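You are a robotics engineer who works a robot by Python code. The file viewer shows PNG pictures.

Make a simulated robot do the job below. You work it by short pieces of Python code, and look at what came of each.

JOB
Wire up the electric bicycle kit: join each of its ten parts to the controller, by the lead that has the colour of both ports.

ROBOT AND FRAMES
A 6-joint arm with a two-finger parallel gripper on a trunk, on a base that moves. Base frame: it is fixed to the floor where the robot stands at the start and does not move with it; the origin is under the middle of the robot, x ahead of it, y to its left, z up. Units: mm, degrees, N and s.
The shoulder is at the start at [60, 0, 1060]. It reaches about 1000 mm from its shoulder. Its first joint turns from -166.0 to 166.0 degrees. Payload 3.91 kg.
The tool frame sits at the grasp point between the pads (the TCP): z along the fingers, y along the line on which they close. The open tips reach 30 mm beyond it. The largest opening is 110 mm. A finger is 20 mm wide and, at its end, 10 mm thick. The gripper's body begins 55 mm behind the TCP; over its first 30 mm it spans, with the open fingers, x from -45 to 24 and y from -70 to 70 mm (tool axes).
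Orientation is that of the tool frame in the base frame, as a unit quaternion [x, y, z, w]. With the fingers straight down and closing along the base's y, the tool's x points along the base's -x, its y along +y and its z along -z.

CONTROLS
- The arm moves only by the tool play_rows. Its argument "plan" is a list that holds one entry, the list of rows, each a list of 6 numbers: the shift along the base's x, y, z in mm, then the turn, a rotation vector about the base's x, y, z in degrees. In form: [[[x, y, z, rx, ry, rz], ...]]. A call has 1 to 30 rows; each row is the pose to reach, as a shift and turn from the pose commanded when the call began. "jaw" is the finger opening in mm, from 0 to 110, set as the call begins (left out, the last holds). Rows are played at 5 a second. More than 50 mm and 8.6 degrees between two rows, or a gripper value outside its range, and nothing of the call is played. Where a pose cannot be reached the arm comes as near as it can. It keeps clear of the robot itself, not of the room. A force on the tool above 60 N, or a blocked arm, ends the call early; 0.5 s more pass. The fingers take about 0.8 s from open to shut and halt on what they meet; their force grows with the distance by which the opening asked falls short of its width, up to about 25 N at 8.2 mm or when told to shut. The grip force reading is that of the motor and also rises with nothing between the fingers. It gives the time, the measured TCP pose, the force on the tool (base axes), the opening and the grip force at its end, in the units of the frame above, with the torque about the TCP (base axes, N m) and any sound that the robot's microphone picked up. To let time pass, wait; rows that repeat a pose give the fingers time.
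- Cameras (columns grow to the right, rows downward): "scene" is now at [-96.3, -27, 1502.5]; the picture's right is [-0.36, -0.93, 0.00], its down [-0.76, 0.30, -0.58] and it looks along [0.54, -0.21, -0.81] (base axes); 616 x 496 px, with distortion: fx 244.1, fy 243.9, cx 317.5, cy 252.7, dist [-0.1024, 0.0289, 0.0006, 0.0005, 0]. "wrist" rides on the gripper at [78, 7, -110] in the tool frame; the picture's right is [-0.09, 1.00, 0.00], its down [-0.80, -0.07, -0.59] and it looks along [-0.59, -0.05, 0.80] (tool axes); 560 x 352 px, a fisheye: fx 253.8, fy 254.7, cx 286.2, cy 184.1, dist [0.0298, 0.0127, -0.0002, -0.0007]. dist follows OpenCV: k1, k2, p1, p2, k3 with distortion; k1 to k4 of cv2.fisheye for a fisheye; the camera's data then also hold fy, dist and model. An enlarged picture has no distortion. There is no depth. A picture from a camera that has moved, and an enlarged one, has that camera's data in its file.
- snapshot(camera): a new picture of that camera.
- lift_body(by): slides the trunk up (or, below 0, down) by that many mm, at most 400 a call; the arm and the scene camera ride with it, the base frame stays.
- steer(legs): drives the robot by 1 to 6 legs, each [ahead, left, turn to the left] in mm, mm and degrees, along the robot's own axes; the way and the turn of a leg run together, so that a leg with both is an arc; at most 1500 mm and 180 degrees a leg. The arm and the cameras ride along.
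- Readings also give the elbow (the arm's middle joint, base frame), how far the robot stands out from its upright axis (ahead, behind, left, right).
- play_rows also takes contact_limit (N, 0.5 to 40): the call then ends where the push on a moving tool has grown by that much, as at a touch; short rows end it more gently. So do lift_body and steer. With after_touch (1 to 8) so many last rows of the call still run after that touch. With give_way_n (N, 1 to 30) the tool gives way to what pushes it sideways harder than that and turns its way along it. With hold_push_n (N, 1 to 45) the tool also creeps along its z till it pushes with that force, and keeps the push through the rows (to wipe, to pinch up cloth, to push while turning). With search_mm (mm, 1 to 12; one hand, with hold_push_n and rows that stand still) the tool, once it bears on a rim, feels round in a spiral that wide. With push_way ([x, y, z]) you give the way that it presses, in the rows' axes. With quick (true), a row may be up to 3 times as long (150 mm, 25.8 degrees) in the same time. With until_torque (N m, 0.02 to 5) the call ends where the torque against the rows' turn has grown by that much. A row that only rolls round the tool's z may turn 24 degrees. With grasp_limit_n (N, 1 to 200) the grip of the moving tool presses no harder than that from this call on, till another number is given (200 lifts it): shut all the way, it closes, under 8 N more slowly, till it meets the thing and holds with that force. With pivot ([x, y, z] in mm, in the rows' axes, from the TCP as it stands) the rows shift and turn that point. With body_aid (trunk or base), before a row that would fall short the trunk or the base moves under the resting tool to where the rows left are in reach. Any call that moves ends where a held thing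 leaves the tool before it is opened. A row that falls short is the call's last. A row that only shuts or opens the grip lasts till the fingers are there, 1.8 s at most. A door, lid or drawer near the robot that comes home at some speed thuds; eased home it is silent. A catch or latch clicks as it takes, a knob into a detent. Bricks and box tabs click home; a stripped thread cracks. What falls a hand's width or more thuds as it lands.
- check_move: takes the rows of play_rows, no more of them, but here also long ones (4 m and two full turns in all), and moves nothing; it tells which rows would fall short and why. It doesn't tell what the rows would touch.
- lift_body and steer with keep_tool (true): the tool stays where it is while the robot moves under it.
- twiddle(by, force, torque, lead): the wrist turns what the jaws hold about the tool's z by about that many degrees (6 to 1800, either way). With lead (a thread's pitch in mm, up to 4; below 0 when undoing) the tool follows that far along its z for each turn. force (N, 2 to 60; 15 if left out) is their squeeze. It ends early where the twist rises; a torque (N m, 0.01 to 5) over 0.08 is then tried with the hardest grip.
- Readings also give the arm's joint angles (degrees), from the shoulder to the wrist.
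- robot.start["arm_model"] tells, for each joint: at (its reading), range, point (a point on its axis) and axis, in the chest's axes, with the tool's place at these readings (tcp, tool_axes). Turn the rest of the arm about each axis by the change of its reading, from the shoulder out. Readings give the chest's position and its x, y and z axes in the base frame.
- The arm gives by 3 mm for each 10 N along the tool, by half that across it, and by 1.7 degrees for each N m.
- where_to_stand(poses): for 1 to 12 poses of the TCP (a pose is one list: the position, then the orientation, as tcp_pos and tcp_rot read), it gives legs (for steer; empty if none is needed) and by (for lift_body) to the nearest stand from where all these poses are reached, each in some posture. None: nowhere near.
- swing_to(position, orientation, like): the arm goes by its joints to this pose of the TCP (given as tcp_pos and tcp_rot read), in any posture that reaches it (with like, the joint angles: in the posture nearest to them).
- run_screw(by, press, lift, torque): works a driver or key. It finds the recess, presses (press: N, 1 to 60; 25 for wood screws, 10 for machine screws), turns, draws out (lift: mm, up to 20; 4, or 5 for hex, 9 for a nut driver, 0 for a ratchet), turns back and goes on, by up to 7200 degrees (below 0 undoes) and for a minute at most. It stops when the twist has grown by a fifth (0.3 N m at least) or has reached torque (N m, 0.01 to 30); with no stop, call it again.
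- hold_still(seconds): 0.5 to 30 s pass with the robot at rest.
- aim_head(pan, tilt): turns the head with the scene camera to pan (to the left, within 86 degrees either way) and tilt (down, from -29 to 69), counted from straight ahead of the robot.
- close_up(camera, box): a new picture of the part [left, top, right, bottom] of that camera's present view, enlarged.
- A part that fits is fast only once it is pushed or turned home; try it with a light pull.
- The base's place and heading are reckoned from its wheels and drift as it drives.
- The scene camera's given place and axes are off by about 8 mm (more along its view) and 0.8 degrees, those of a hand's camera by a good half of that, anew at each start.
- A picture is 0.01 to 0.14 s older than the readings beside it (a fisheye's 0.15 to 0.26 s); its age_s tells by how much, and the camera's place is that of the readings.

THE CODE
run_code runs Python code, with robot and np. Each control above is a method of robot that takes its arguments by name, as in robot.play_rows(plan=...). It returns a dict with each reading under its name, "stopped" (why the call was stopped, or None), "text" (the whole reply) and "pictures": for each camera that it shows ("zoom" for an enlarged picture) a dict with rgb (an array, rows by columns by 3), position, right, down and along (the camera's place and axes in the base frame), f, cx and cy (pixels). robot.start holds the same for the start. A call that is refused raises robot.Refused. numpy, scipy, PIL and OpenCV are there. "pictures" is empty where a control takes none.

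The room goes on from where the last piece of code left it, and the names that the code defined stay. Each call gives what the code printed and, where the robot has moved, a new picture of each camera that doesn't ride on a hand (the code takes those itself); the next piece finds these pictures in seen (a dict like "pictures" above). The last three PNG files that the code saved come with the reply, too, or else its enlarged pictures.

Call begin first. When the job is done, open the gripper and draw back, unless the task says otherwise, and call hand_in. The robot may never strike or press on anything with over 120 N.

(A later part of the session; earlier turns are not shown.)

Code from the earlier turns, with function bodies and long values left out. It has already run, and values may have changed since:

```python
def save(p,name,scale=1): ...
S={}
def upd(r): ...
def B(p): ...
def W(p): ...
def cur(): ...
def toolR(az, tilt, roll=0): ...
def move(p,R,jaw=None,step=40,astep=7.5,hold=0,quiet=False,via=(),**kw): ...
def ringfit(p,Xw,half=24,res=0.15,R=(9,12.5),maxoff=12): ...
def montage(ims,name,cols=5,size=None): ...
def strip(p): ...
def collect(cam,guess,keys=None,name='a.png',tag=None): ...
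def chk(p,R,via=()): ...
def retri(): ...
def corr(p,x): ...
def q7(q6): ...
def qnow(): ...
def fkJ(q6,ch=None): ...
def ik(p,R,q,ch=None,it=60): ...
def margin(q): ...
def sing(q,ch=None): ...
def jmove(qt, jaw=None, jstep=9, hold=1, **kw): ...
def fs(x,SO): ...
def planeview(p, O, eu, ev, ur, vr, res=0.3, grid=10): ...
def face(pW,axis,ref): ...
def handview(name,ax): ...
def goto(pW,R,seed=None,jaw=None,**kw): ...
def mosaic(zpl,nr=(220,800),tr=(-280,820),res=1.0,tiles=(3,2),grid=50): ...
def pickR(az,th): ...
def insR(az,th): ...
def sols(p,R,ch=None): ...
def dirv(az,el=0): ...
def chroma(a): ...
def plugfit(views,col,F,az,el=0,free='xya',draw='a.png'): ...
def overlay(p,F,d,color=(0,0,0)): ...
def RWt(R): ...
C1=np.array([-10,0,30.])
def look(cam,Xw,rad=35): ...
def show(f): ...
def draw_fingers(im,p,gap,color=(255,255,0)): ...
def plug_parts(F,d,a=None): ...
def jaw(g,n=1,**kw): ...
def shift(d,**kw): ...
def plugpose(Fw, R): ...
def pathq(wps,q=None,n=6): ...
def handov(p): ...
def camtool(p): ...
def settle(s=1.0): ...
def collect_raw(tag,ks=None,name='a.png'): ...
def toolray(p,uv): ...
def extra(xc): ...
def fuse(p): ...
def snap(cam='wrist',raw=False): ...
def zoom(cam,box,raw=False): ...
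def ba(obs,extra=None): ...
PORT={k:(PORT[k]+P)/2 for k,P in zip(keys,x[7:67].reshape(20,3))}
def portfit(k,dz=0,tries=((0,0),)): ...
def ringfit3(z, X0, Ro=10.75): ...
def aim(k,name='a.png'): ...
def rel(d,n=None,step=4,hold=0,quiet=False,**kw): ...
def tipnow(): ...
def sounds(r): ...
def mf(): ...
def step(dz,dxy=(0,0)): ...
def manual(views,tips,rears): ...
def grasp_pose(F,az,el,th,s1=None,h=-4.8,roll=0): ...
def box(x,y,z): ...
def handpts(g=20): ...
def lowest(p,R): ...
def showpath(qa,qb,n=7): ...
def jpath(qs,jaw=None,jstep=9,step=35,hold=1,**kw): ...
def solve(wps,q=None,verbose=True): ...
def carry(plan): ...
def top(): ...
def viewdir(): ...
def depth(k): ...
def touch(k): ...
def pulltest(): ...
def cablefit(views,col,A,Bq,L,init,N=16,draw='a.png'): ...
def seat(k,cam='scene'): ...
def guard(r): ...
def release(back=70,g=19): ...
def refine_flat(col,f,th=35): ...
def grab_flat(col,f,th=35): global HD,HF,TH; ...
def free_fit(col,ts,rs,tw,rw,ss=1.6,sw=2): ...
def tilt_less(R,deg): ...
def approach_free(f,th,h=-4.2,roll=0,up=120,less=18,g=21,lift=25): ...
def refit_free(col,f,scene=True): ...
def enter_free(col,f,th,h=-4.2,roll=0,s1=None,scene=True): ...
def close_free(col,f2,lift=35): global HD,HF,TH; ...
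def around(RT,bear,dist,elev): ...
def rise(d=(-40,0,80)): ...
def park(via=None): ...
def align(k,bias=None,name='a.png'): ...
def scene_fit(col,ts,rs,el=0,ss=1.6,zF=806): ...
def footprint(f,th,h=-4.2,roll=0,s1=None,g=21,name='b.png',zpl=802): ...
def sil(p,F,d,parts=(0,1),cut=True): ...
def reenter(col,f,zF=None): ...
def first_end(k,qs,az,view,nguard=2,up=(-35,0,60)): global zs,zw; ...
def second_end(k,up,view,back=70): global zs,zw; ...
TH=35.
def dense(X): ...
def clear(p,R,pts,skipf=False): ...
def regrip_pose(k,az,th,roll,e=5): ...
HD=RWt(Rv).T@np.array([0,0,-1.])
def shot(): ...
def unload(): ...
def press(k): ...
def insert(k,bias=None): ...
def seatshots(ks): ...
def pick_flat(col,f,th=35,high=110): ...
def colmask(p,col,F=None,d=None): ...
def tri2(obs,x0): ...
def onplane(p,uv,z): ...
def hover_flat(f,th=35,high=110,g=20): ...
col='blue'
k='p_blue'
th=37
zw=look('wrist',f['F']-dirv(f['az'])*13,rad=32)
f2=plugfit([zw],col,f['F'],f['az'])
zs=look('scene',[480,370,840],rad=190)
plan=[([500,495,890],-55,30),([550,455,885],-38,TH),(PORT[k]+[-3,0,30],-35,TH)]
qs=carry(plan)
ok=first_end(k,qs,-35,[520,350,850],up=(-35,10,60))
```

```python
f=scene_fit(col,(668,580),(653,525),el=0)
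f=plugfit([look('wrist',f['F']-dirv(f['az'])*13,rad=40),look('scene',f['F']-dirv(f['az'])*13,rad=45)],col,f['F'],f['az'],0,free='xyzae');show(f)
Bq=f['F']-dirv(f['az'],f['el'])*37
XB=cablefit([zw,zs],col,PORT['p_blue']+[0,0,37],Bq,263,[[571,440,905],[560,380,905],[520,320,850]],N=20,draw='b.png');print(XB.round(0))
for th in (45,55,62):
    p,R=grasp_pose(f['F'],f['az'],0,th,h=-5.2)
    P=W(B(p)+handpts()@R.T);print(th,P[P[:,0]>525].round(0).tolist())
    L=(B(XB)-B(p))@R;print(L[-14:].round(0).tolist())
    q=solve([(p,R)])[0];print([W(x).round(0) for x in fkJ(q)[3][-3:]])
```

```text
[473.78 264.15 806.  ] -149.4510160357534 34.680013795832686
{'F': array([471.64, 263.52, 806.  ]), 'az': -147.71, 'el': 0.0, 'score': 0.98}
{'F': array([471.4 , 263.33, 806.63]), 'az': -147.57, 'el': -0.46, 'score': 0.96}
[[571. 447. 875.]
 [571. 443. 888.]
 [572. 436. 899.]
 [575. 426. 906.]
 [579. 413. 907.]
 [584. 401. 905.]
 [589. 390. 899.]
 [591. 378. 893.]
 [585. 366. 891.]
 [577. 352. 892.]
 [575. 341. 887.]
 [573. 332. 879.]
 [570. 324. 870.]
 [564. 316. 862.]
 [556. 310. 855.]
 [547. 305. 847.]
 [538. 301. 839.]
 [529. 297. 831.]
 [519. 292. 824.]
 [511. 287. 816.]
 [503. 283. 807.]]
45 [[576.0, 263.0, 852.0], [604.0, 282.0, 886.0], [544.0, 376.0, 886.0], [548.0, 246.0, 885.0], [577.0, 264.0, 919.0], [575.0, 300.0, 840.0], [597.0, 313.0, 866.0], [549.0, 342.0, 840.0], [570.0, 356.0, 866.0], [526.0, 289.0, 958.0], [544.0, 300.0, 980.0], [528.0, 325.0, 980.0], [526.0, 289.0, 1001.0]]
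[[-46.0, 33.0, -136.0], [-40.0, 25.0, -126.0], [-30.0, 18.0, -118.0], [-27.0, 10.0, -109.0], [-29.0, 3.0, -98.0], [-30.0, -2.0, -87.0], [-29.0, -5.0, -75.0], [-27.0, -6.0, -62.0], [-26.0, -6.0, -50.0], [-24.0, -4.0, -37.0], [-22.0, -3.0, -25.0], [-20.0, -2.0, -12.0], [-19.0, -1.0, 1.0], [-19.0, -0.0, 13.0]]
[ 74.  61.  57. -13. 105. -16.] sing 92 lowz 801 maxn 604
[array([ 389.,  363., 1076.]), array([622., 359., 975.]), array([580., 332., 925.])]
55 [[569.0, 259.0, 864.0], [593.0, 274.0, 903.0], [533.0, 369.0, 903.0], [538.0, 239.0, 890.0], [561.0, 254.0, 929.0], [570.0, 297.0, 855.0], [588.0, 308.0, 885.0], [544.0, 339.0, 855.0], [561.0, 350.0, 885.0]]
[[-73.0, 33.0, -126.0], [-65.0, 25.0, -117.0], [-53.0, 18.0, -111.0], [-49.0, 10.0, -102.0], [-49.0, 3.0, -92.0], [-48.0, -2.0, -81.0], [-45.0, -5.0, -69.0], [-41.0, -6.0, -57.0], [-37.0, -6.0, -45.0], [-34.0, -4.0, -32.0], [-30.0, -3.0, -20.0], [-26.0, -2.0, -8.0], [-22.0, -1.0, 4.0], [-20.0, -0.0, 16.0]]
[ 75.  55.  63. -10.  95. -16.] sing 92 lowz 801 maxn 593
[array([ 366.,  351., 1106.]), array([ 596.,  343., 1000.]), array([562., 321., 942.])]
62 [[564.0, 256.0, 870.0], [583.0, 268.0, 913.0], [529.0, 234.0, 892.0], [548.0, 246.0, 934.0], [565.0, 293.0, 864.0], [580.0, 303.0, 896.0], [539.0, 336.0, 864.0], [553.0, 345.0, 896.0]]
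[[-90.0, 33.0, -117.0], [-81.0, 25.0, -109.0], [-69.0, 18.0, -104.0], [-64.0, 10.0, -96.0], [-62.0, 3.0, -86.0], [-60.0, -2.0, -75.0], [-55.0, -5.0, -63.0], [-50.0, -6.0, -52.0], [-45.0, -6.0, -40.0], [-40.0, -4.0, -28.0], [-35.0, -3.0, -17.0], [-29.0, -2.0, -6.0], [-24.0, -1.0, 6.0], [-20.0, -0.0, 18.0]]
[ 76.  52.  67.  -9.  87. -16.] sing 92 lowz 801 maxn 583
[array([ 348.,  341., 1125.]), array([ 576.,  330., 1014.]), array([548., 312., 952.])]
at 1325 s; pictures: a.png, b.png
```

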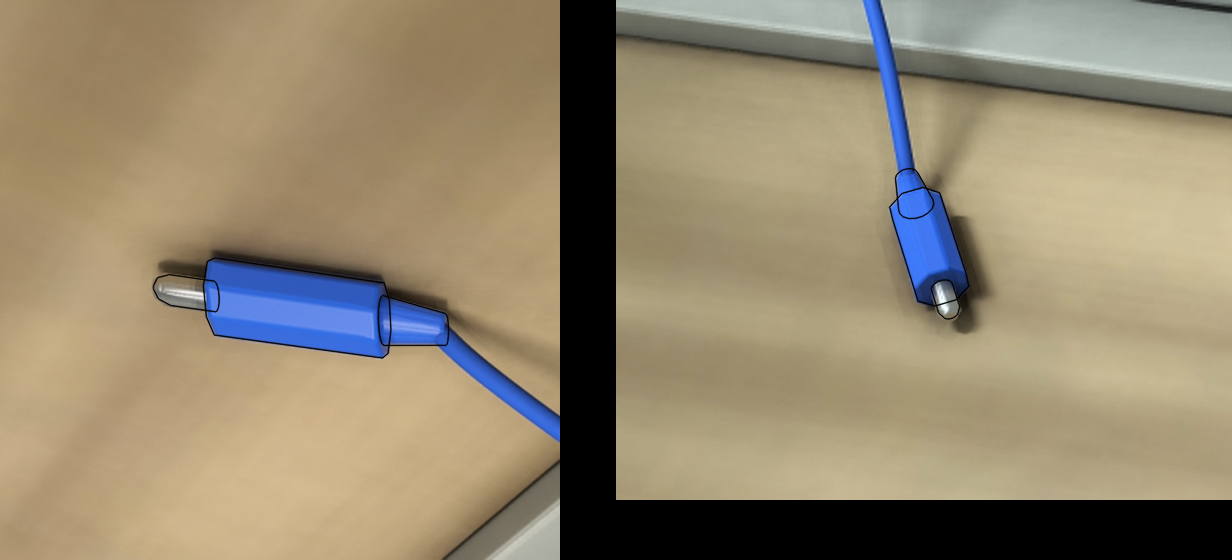

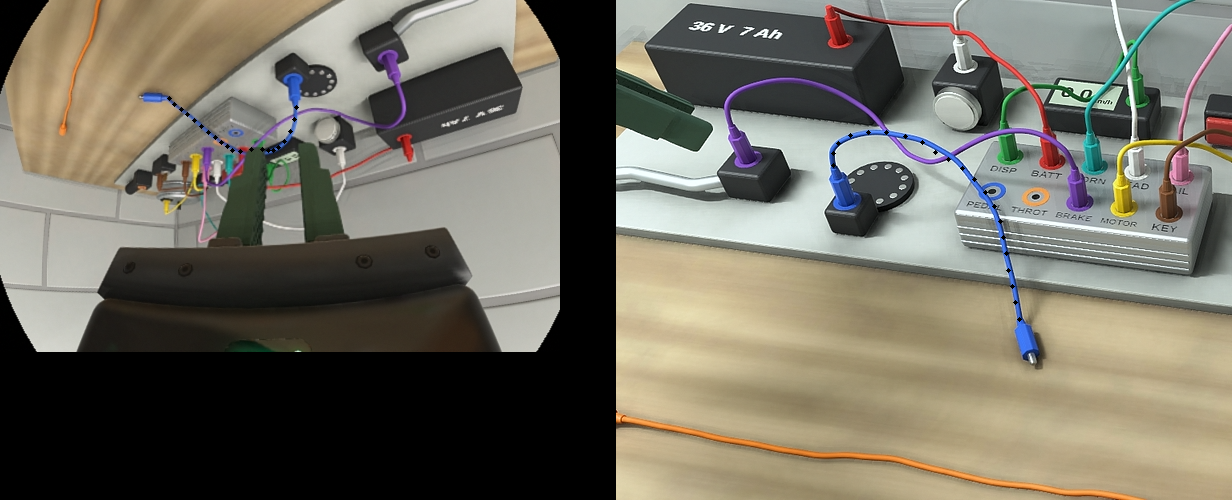

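```python
f['F'][2]=806;f['el']=0
p,R=grasp_pose(f['F'],f['az'],0,88,s1=23,h=-5.2)
P=W(B(p)+handpts()@R.T);print(P[P[:,0]>520].round(0).tolist());print(((B(XB)-B(p))@R)[-9:].round(0).tolist())
qs=solve([(W(cur()[0])+[-30,0,25],tilt_less(cur()[1],10)),(p+[-15,0,150],R),(p+[0,0,70],R),(p+[0,0,26],R)])
jpath(qs[:2],jaw=22);guard(jpath(qs[2:],step=10,contact_limit=4));settle(.5)
f=refine_flat(col,f);montage(f['ims'],'a.png')
zs=look('scene',[500,300,860],rad=150);save(zs,'c.png',1.6)
```

```text
[[534.0, 237.0, 885.0], [536.0, 238.0, 933.0], [536.0, 275.0, 890.0], [537.0, 276.0, 926.0]]
[[-100.0, -2.0, -43.0], [-91.0, -5.0, -35.0], [-81.0, -6.0, -26.0], [-72.0, -6.0, -18.0], [-62.0, -4.0, -10.0], [-52.0, -3.0, -2.0], [-42.0, -2.0, 6.0], [-32.0, -1.0, 14.0], [-24.0, -0.0, 23.0]]
[ 47.  28.  79. -28.  69.  87.] sing 92 lowz 956 maxn 518
[ 79.  28.  76.  -1.  77. -22.] sing 100 lowz 951 maxn 523
[ 80.  35.  80.  -1.  67. -22.] sing 110 lowz 871 maxn 537
[ 80.  38.  83.  -1.  61. -22.] sing 106 lowz 827 maxn 538
t 1329.5 W [467.72 269.95 982.4 ] F [ 0.  -0.1 -0.4] gap 22.3 gf 0.0 q [ 79.3  28.1  76.1  -0.5  77.6 -22.5] stop: None
t 1335.2 W [485.64 269.73 857.6 ] F [ 0.2 -0.1 -0.4] gap 22.3 gf 0.0 q [ 79.4  38.4  82.3  -1.   61.2 -21.7] stop: None
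{'F': array([472.14, 262.32, 806.  ]), 'az': -147.71, 'el': 0.0, 'score': 0.97}
at 1336 s; pictures: scene, a.png, c.png
```

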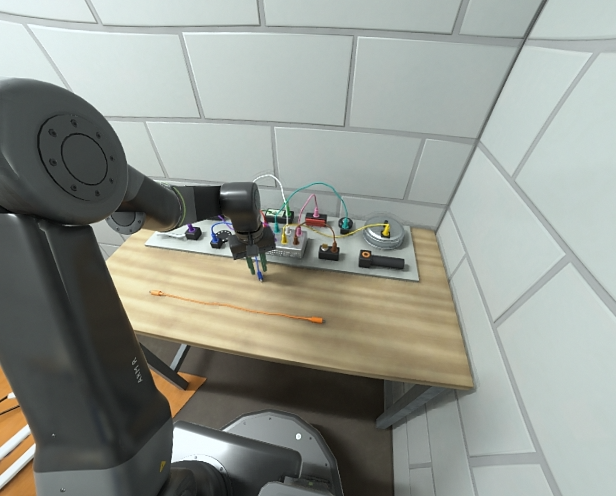

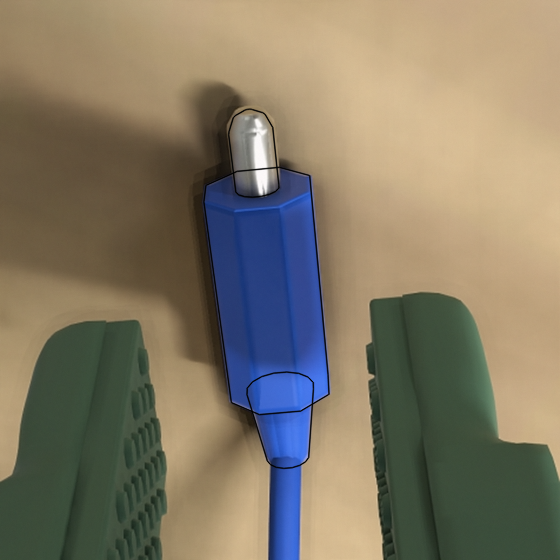

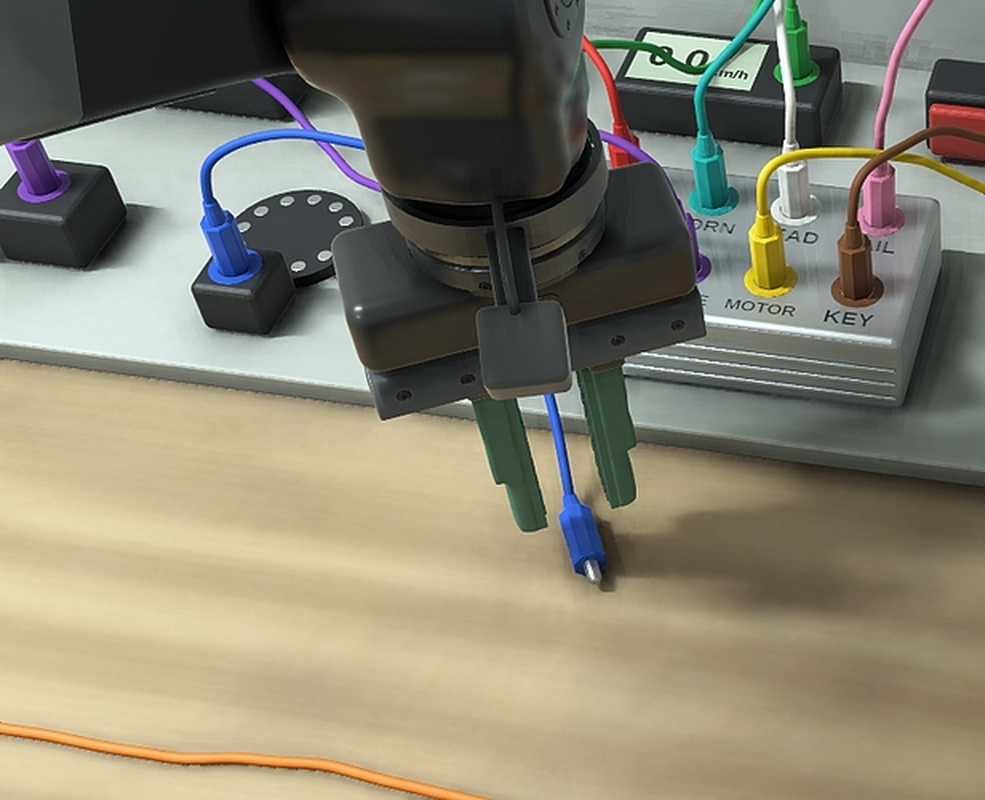

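```python
p,R=grasp_pose(f['F'],f['az'],0,88,s1=23,h=-5.2)
move(p+[0,0,12],R,step=6,hold=1)
r=upd(robot.play_rows(plan=[[[0,0,-i,0,0,0] for i in np.arange(1,17.)]],contact_limit=2.5));settle(.5)
pt,Rt=cur();zc=W(pt+Rt@C1)[2];print('corner',zc,bool(r['stopped']));assert r['stopped'] and abs(zc-800)<2.5
jaw(0,3);print(S['finger_gap']);assert 10<S['finger_gap']<13.2
dzc=zc-(p+RWt(R)@C1)[2]
rel([0,0,12],step=4)
def topg(F,az,dz): 
    p,R=grasp_pose([F[0],F[1],806],az,0,88,s1=23,h=-5.2);return p+[0,0,dz+dzc],R
qs=solve([topg((430,300),-125,14),topg((398,380),-115,14),topg((425,300),-92,8)])
guard(jpath(qs[:2],step=8));guard(jpath(qs[2:],step=8));settle(.5)
zs=look('scene',[490,360,850],rad=160);save(zs,'c.png',1.6)
```

```text
t 1337.5 W [481.28 270.83 843.2 ] F [ 0.2 -0.6 -1.2] gap 22.3 gf 0.0 q [ 79.4  39.3  83.7  -1.   58.5 -22.1] stop: None
corner 800.5116735794462 True
t 1342.8 W [482.5  270.83 830.5 ] F [ 0.3  1.  -0.6] gap 11.2 gf 25.1 q [ 79.5  40.5  84.1  -1.   56.9 -22.2] stop: None
11.2
t 1344.0 W [483.62 270.16 841.2 ] F [-0.3 -0.4 -0.6] gap 11.2 gf 25.0 q [ 79.4  39.4  83.6  -1.   58.5 -22.2] stop: None
[ 73.  35.  91.  -2.  55. -38.] sing 100 lowz 811 maxn 537
[ 62.  33.  94.  -2.  54. -37.] sing 98 lowz 815 maxn 499
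[ 72.  34.  94.  -3.  52. -69.] sing 95 lowz 809 maxn 482
t 1348.7 W [403.56 391.54 846.  ] F [ 0.3  0.1 -0.6] gap 11.1 gf 25.0 q [ 62.3  33.4  94.   -1.4  54.1 -36.9] stop: None
t 1351.1 W [425.75 313.74 841.2 ] F [ 0.3 -0.3 -0.7] gap 11.1 gf 25.5 q [ 72.3  34.   94.3  -2.6  52.4 -69.3] stop: None
at 1352 s; pictures: scene, c.png
```

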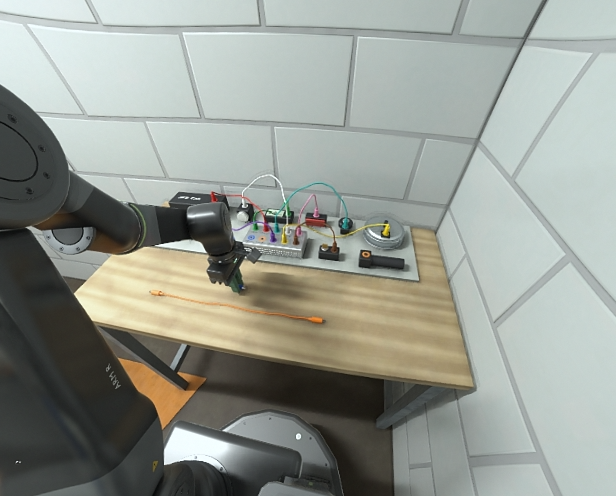

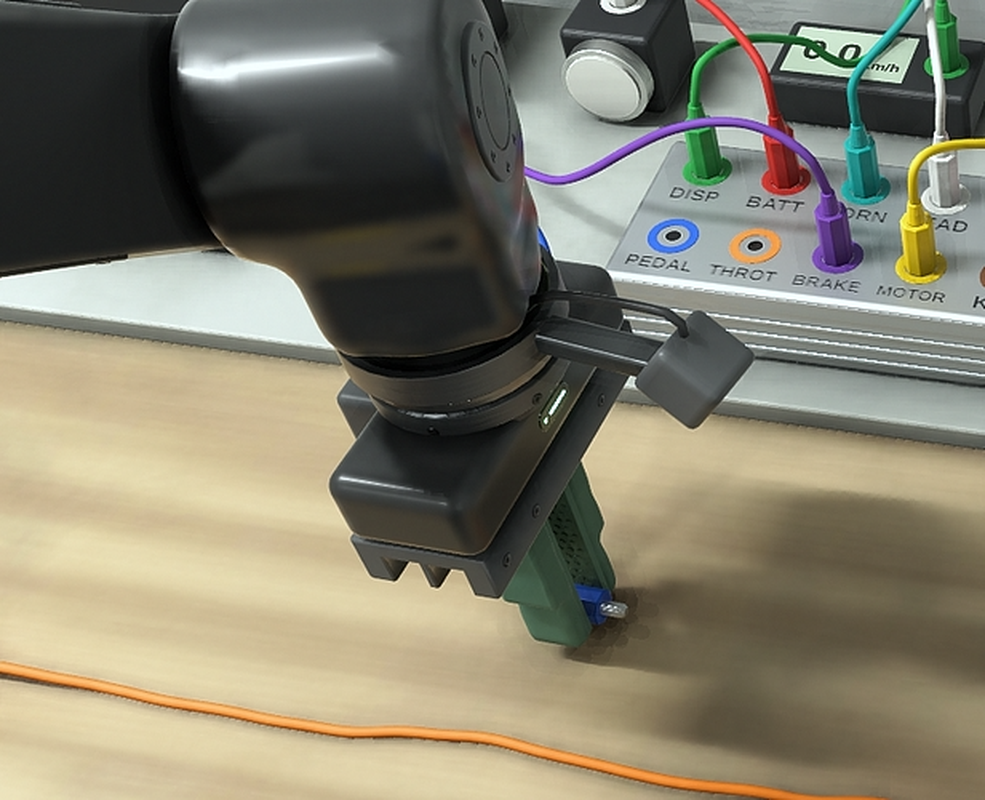

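```python
r=upd(robot.play_rows(plan=[[[0,0,-i,0,0,0] for i in np.arange(1,15.)]],contact_limit=2.5));settle(.5)
pt,Rt=cur();zc=W(pt+Rt@C1)[2];print('corner',zc,bool(r['stopped']));assert zc<803
jaw(22,2);guard(rel([0,0,60],step=5,contact_limit=4));rel([-10,0,70],step=15);settle(.5)
zw=snap()
f=plugfit([look('wrist',[425,313,806],rad=40),look('scene',[425,313,806],rad=45)],col,[425,300,806],-92,0,free='xyzae');show(f)
jpath(solve([([380,470,1040],insR(30,10))]));settle(.5);zw=snap()
zs=look('scene',[490,360,850],rad=160);save(zs,'c.png',1.6)
Bq=f['F']-dirv(f['az'],f['el'])*37
XB=cablefit([zw,zs],col,PORT['p_blue']+[0,0,37],Bq,263,[[571,440,905],[530,400,905],[470,360,850]],N=20,draw='b.png');print(XB.round(0))
```

```text
corner 799.1423644285264 True
t 1356.1 W [425.96 314.57 829.4 ] F [0.3 2.2 1.6] gap 22.2 gf 0.1 q [ 72.3  35.   94.7  -2.6  50.9 -69.2] stop: None
t 1358.9 W [424.72 312.26 890.8 ] F [-0.4  0.7  0.1] gap 22.5 gf 0.0 q [ 72.3  29.3  91.6  -2.4  59.7 -69.6] stop: None
t 1360.5 W [415.27 312.9  959.7 ] F [ 0.6  0.  -0.6] gap 22.5 gf 0.1 q [ 71.9  22.9  87.7  -2.2  70.  -69.7] stop: None
{'F': array([425.62, 300.9 , 805.06]), 'az': -92.25, 'el': -1.58, 'score': 0.96}
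[52. 16. 83. -1. 71.  8.] sing 107 lowz 930 maxn 474
t 1363.4 W [ 380.62  471.57 1038.6 ] F [0.8 0.  0.4] gap 22.5 gf 0.0 q [52.1 16.5 82.9 -1.4 70.8  7.7] stop: None
[[571. 447. 875.]
 [567. 442. 888.]
 [563. 436. 900.]
 [557. 429. 910.]
 [549. 422. 918.]
 [539. 416. 926.]
 [529. 409. 933.]
 [518. 402. 937.]
 [509. 392. 936.]
 [505. 382. 926.]
 [511. 372. 914.]
 [521. 359. 901.]
 [519. 352. 887.]
 [510. 346. 875.]
 [500. 341. 864.]
 [489. 339. 854.]
 [476. 337. 844.]
 [464. 336. 835.]
 [452. 335. 825.]
 [439. 335. 816.]
 [427. 338. 806.]]
at 1364 s; pictures: scene, a.png, c.png, b.png
```

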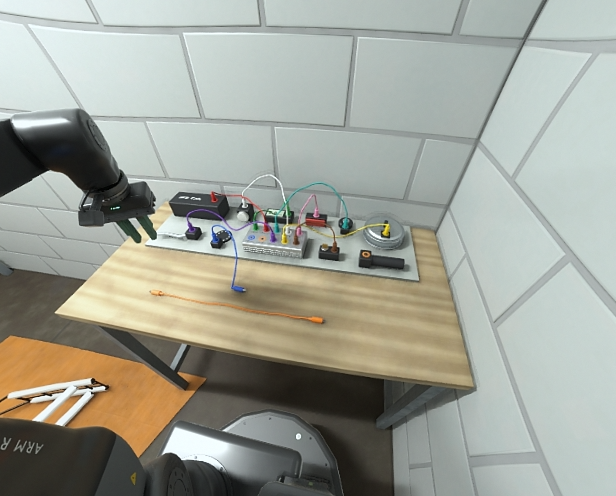

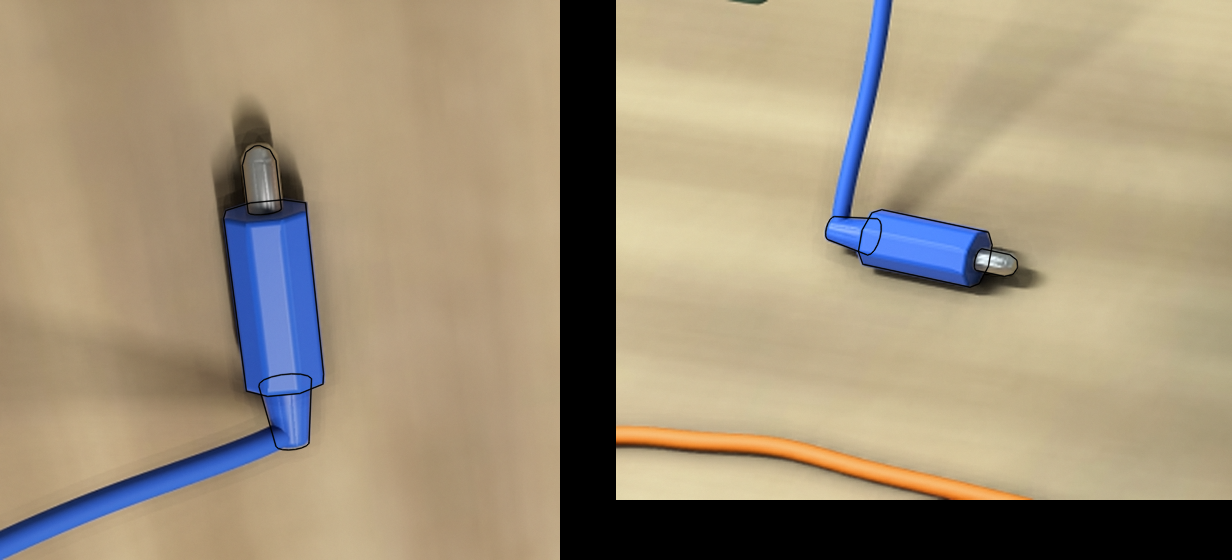

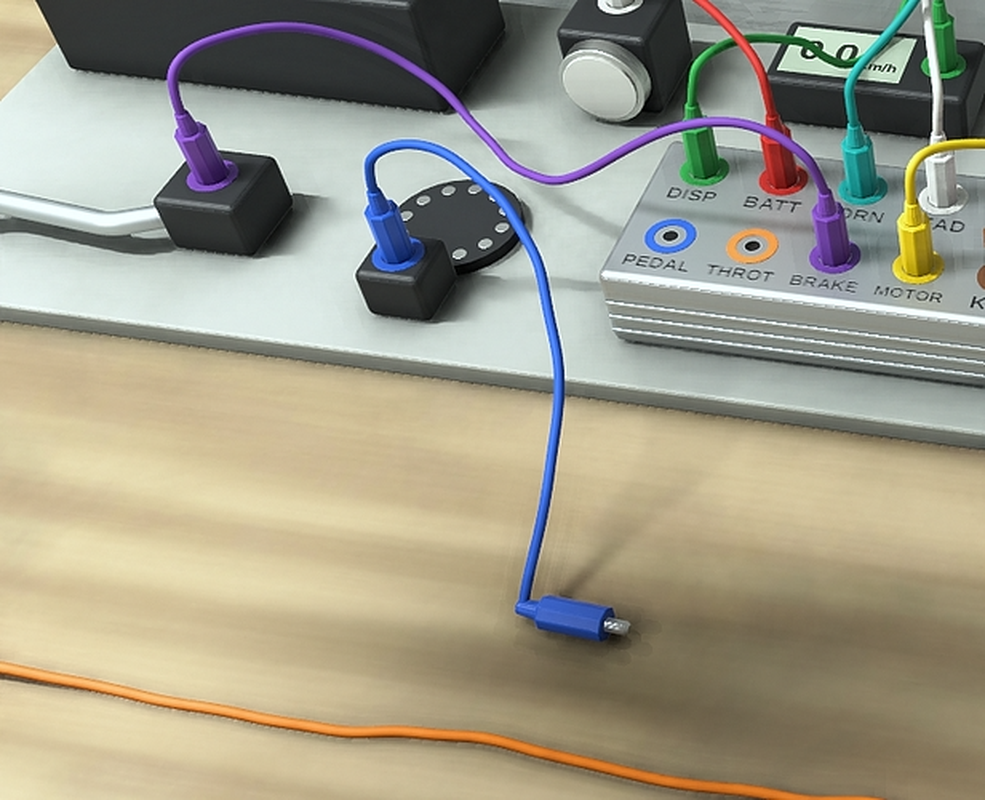

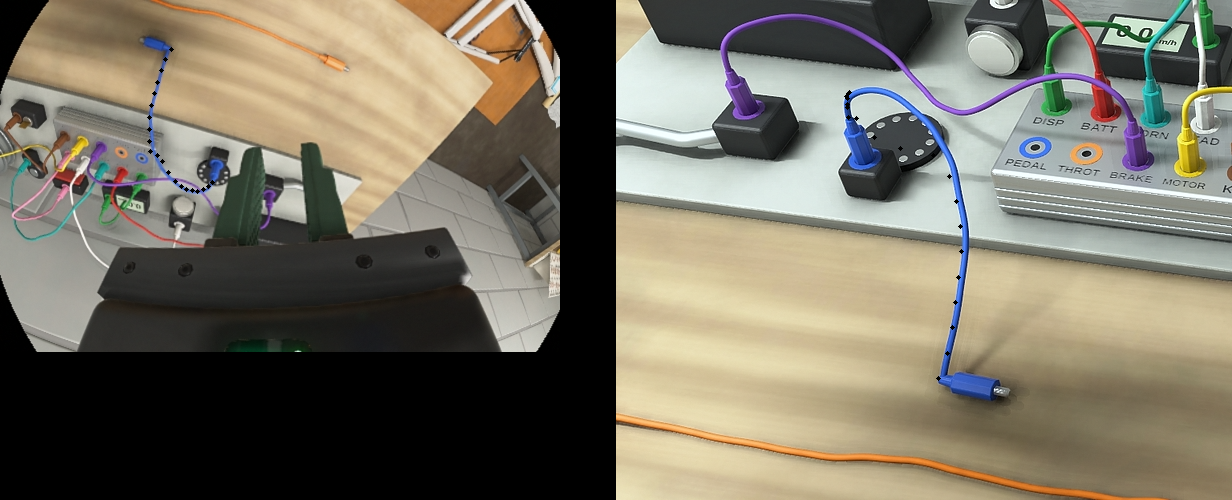

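```python
f['F'][2]=806;f['el']=0
p,R=grasp_pose(f['F'],f['az'],0,47,h=-5.2)
qs=solve([(p+[-5,15,130],tilt_less(R,10)),(p+[0,4,60],R),(p+[0,0,28],R)])
P=W(B(p)+handpts()@R.T);print(P[:,0].max());print(((B(XB)-B(p))@R)[-9:].round(0).tolist())
jpath(qs[:1],jaw=20);guard(jpath(qs[1:],step=8,contact_limit=4));settle(.5)
f=refine_flat(col,f)
grab_flat(col,f,47)
zs=look('scene',[490,360,850],rad=160);save(zs,'c.png',1.6)
```

```text
[ 58.  32.  86. -27.  84. -48.] sing 108 lowz 929 maxn 481
[ 57.  40.  90. -35.  80. -40.] sing 119 lowz 861 maxn 486
[ 57.  43.  91. -36.  76. -37.] sing 115 lowz 829 maxn 487
486.26762232670586
[[23.0, -91.0, -57.0], [19.0, -83.0, -44.0], [16.0, -73.0, -33.0], [11.0, -61.0, -23.0], [6.0, -49.0, -15.0], [0.0, -37.0, -7.0], [-5.0, -25.0, 1.0], [-11.0, -12.0, 8.0], [-19.0, -0.0, 14.0]]
t 1366.2 W [419.76 351.38 961.  ] F [-0.3 -0.3  0. ] gap 19.7 gf 0.2 q [ 57.7  31.2  85.4 -26.6  83.7 -48.4] stop: None
t 1371.0 W [426.92 335.63 855.7 ] F [ 0.7 -0.3 -1.1] gap 19.7 gf 0.0 q [ 57.1  43.2  91.6 -35.7  76.  -37.2] stop: None
{'F': array([426.08, 300.17, 806.  ]), 'az': -92.59, 'el': 0.0, 'score': 0.97}
{'F': array([425.66, 299.69, 806.  ]), 'az': -92.59, 'el': 0.0, 'score': 0.96}
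corr [  0.74  -0.56 -13.69]
corner z 801.2048616544896 True
{'F': array([425.05, 300.38, 807.2 ]), 'az': -92.61, 'el': 0.0, 'score': 0.97}
in hand [ 8.45  0.36 39.11] [0.73 0.   0.68]
t 1379.5 W [427.03 332.13 828.9 ] F [-0.4  0.6  2. ] gap 11.6 gf 25.4 q [ 57.7  46.1  92.1 -36.3  73.2 -35.2] stop: None
t 1381.0 W [426.77 334.02 864.  ] F [ 0.5 -0.3 -0.2] gap 11.6 gf 24.8 q [ 57.4  42.9  90.6 -35.3  77.2 -37.9] stop: None
slip [-0.13 -0.56]
finger end above the face 4.972176309506145 TH 46.78137786364821
at 1382 s; pictures: scene, a.png, c.png
```

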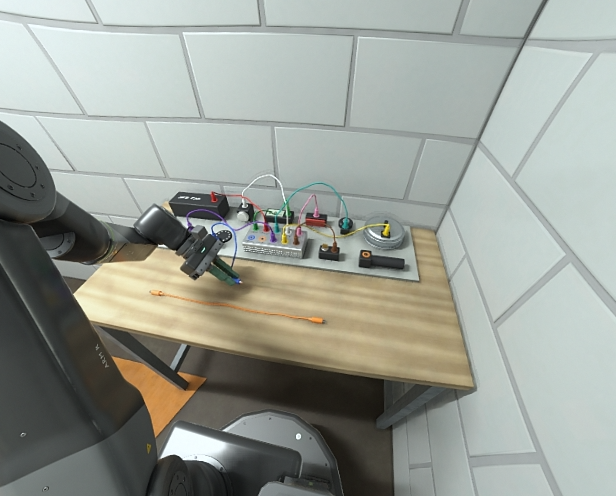

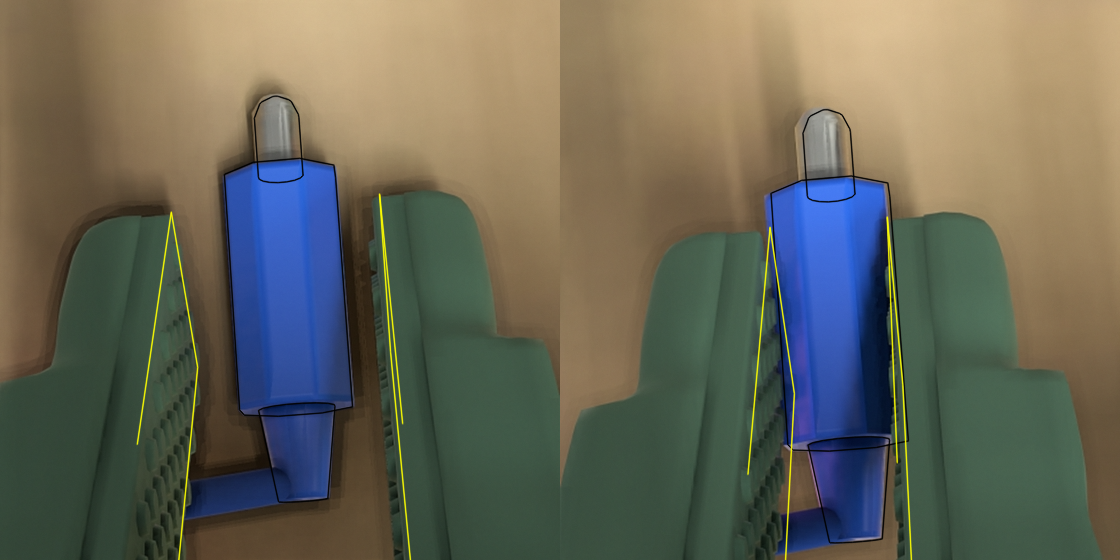

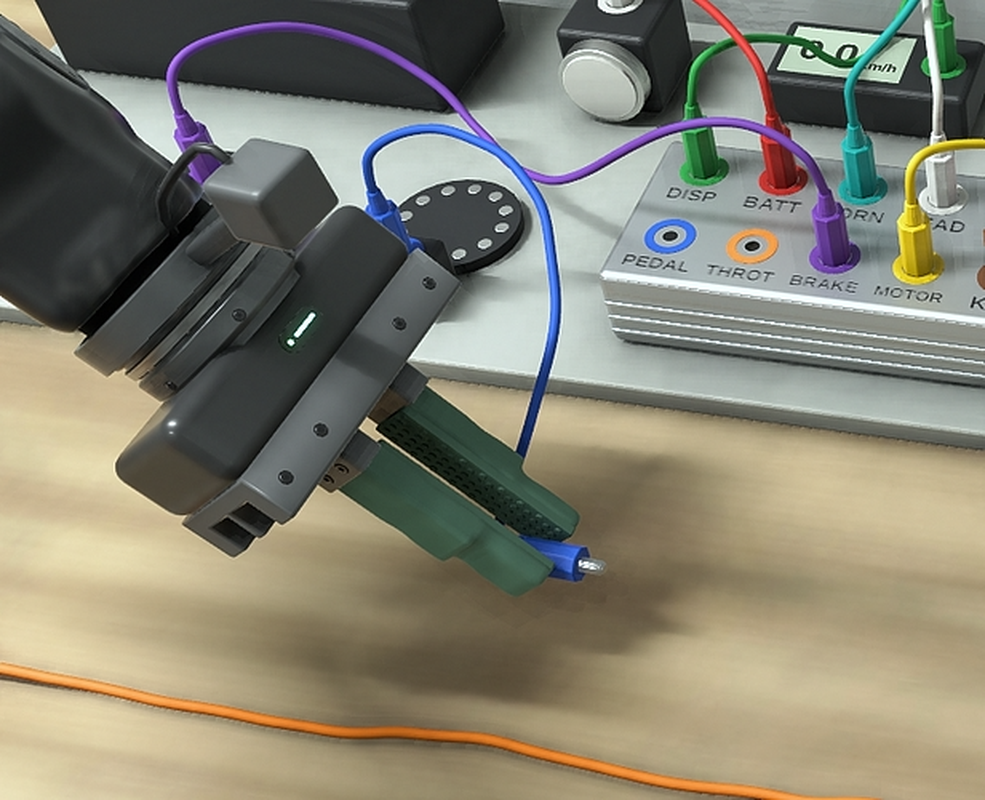

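```python
k='c_blue';RT=PORT['p_blue']+[0,0,37]
def boot(Q,az,tilt):
    R=insR(az,tilt);return (np.array(Q,float)+RWt(R)@HD*37,az,tilt)
plan=[boot(RT+dirv(-140,15)*205,65,-30),boot(RT+dirv(-155,48)*232,45,-10),boot(RT+dirv(-165,70)*238,35,0),boot(RT+dirv(-125,58)*205,38,20),boot(RT+dirv(-106,38)*162,38,38),boot(RT+dirv(-99,20)*134,36,TH)]
for P,a,t in plan: print(np.round(P),a,t)
qs=carry(plan)
guard(jpath(qs[:3],step=12));guard(jpath(qs[3:5],step=10));settle(.5)
zw=snap();save(zw,'b.png',2)
zs=look('scene',[540,380,930],rad=170);save(zs,'c.png',1.6)
```

```text
[404. 287. 920.] 65 -30
[ 408.  360. 1027.] 45 -10
[ 470.  411. 1074.] 35 0
[ 496.  348. 1016.] 38 20
[531. 321. 938.] 38 38
[551. 323. 884.] 36 46.78137786364821
[ 65.  33.  83. -19.  88. -36.] sing 116 lowz 835 maxn 498
[ 65.  24.  70.  -4.  96. -20.] sing 123 lowz 918 maxn 498
[ 64.  28.  55.  -0.  97. -10.] sing 107 lowz 1033 maxn 528
[ 75.  21.  75.   9.  66. -26.] sing 104 lowz 1024 maxn 533
[ 84.  24.  86.  31.  41. -51.] sing 70 lowz 945 maxn 551
[ 88.  30.  89.  53.  31. -74.] sing 53 lowz 889 maxn 569
t 1387.7 W [ 475.57  416.8  1112.3 ] F [0.5 0.  0.2] gap 11.6 gf 25.2 q [63.9 28.1 55.  -0.1 96.5 -9.3] stop: None
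t 1392.7 W [518.53 309.2  975.3 ] F [ 0.6  0.8 -0.1] gap 11.6 gf 25.2 q [ 84.2  23.9  85.5  29.8  41.6 -50.4] stop: None
at 1393 s; pictures: scene, b.png, c.png
```

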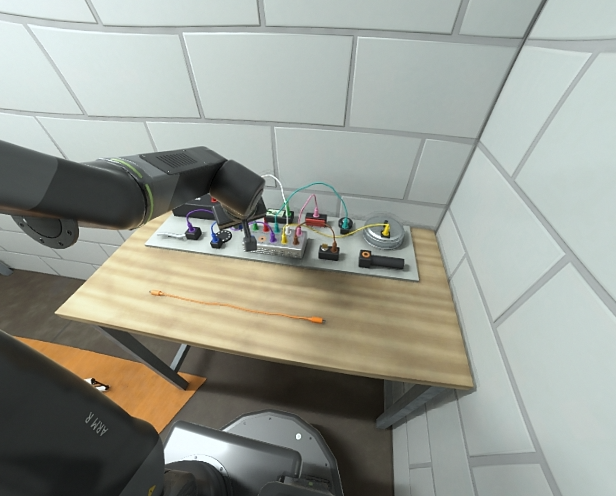

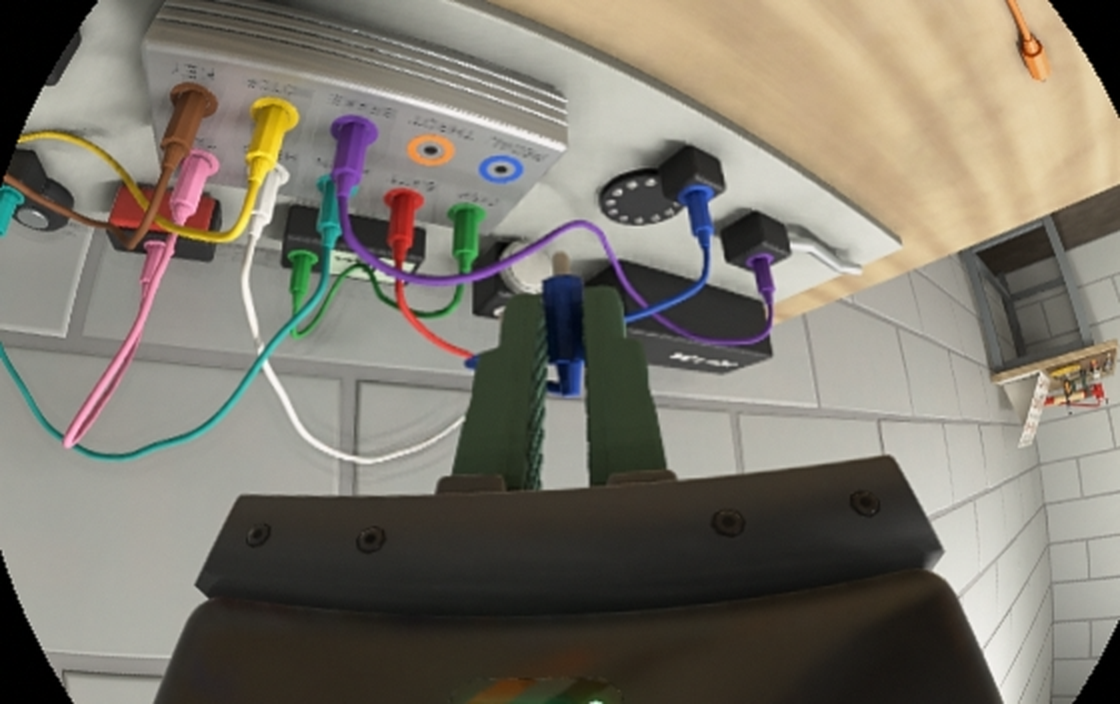

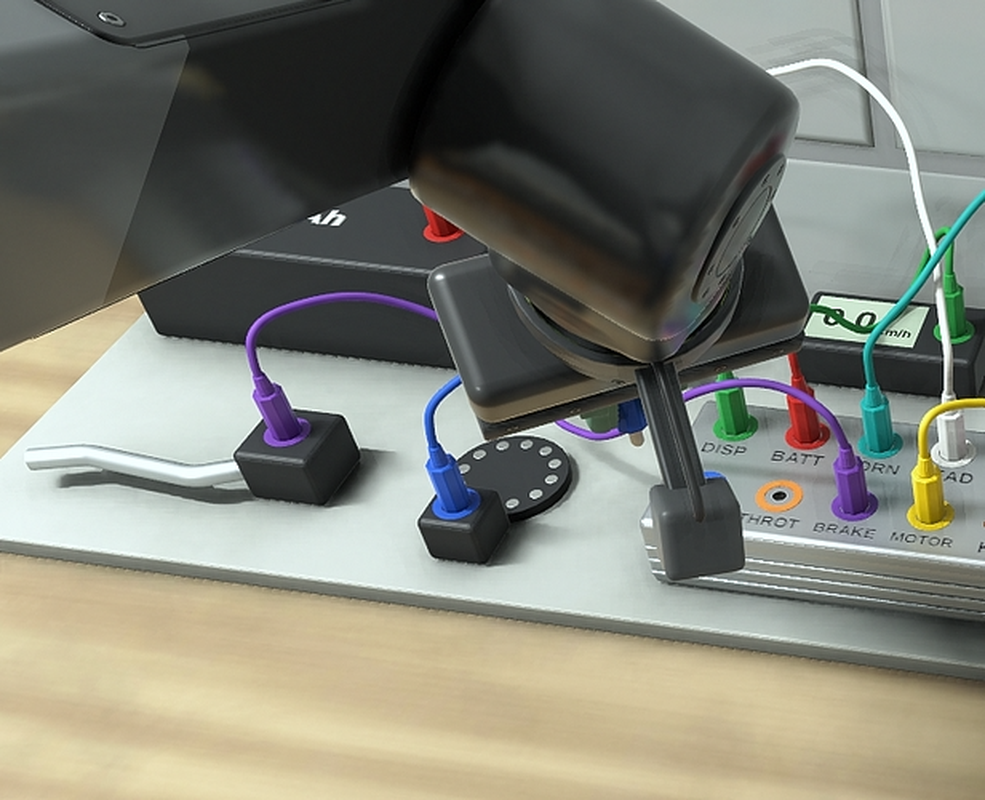

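```python
guard(jpath(qs[5:],step=6,contact_limit=3));settle(.5)
zw=snap();save(zw,'b.png',2)
zs=look('scene',[570,370,890],rad=130);save(zs,'c.png',1.6)
```

```text
t 1396.2 W [532.45 309.22 918.2 ] F [ 0.4  0.7 -0.2] gap 11.6 gf 25.3 q [ 88.1  29.4  89.3  53.4  31.  -74.3] stop: None
at 1397 s; pictures: scene, b.png, c.png
```

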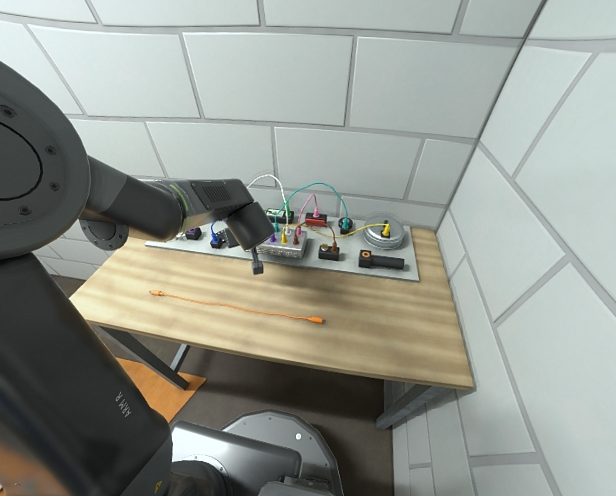

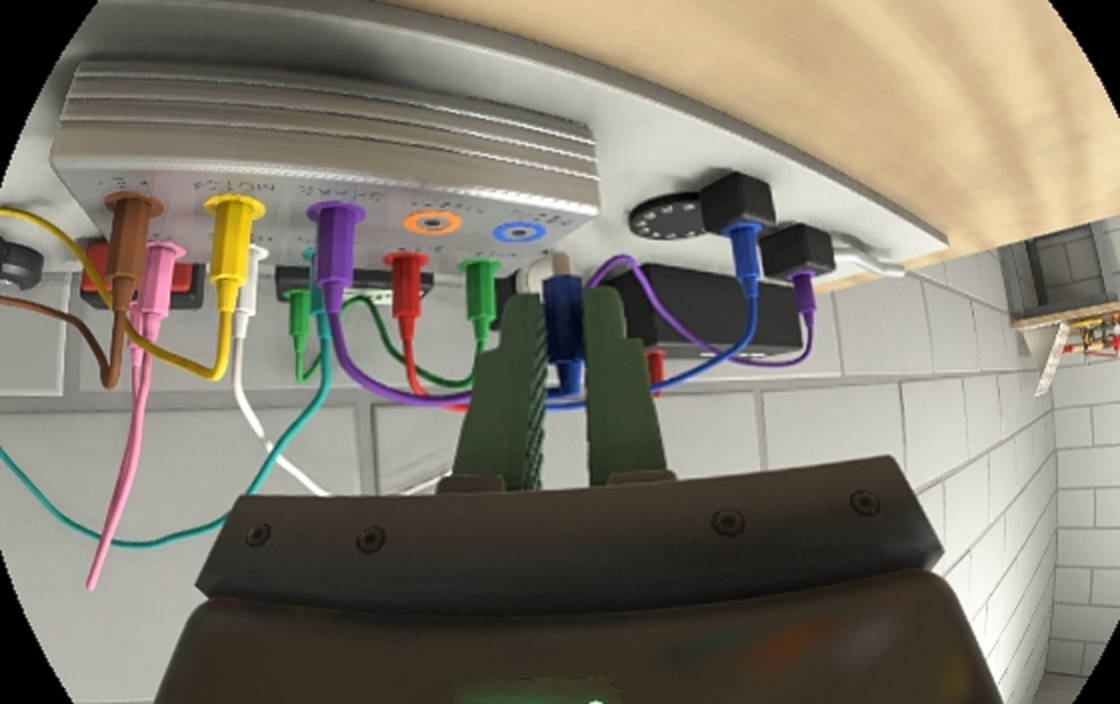

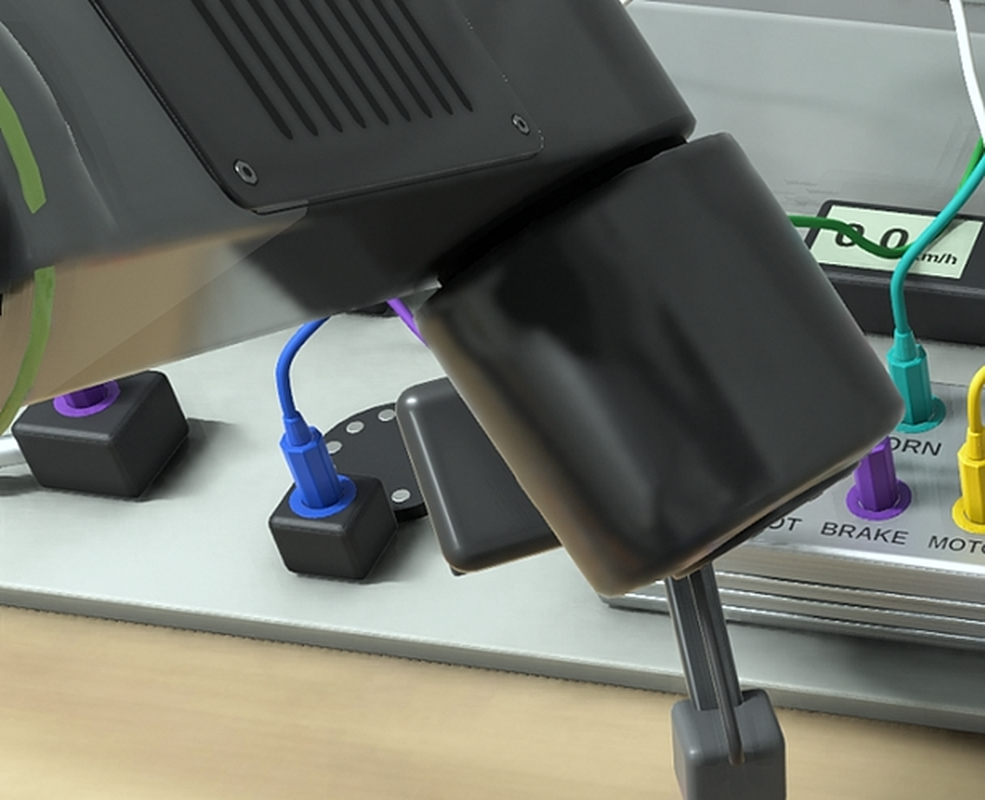

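```python
Rv=insR(36,TH)
guard(move(plugpose([560,326,873],Rv),Rv,step=3,contact_limit=3))
guard(move(plugpose(PORT[k]+[0,0,20],Rv),Rv,step=3,contact_limit=3,hold=2));settle(.5)
X,tip,z=aim(k);print(mf())
zw=snap();save(zw,'b.png',2)
```

```text
t 1398.3 W [539.16 313.56 905.3 ] F [ 0.2 -0.3 -0.1] gap 11.5 gf 24.8 q [ 87.8  31.6  88.3  54.8  30.2 -75.7] stop: None
t 1401.1 W [572.94 315.78 905.1 ] F [-1.2  0.1  0.6] gap 11.5 gf 25.2 q [ 87.4  35.   82.8  52.   31.6 -72.5] stop: None
port: plane [0.72 0.18 0.  ] 3d [ 0.01 -0.3   0.47] n 94 | tip-port3d [ 0.56 -0.34 10.33] tip-map [ 0.56 -0.65 10.8 ] axis [ 0.  0. -1.]
[-0.38  0.11 -0.01]
at 1402 s; pictures: scene, a.png, b.png
```

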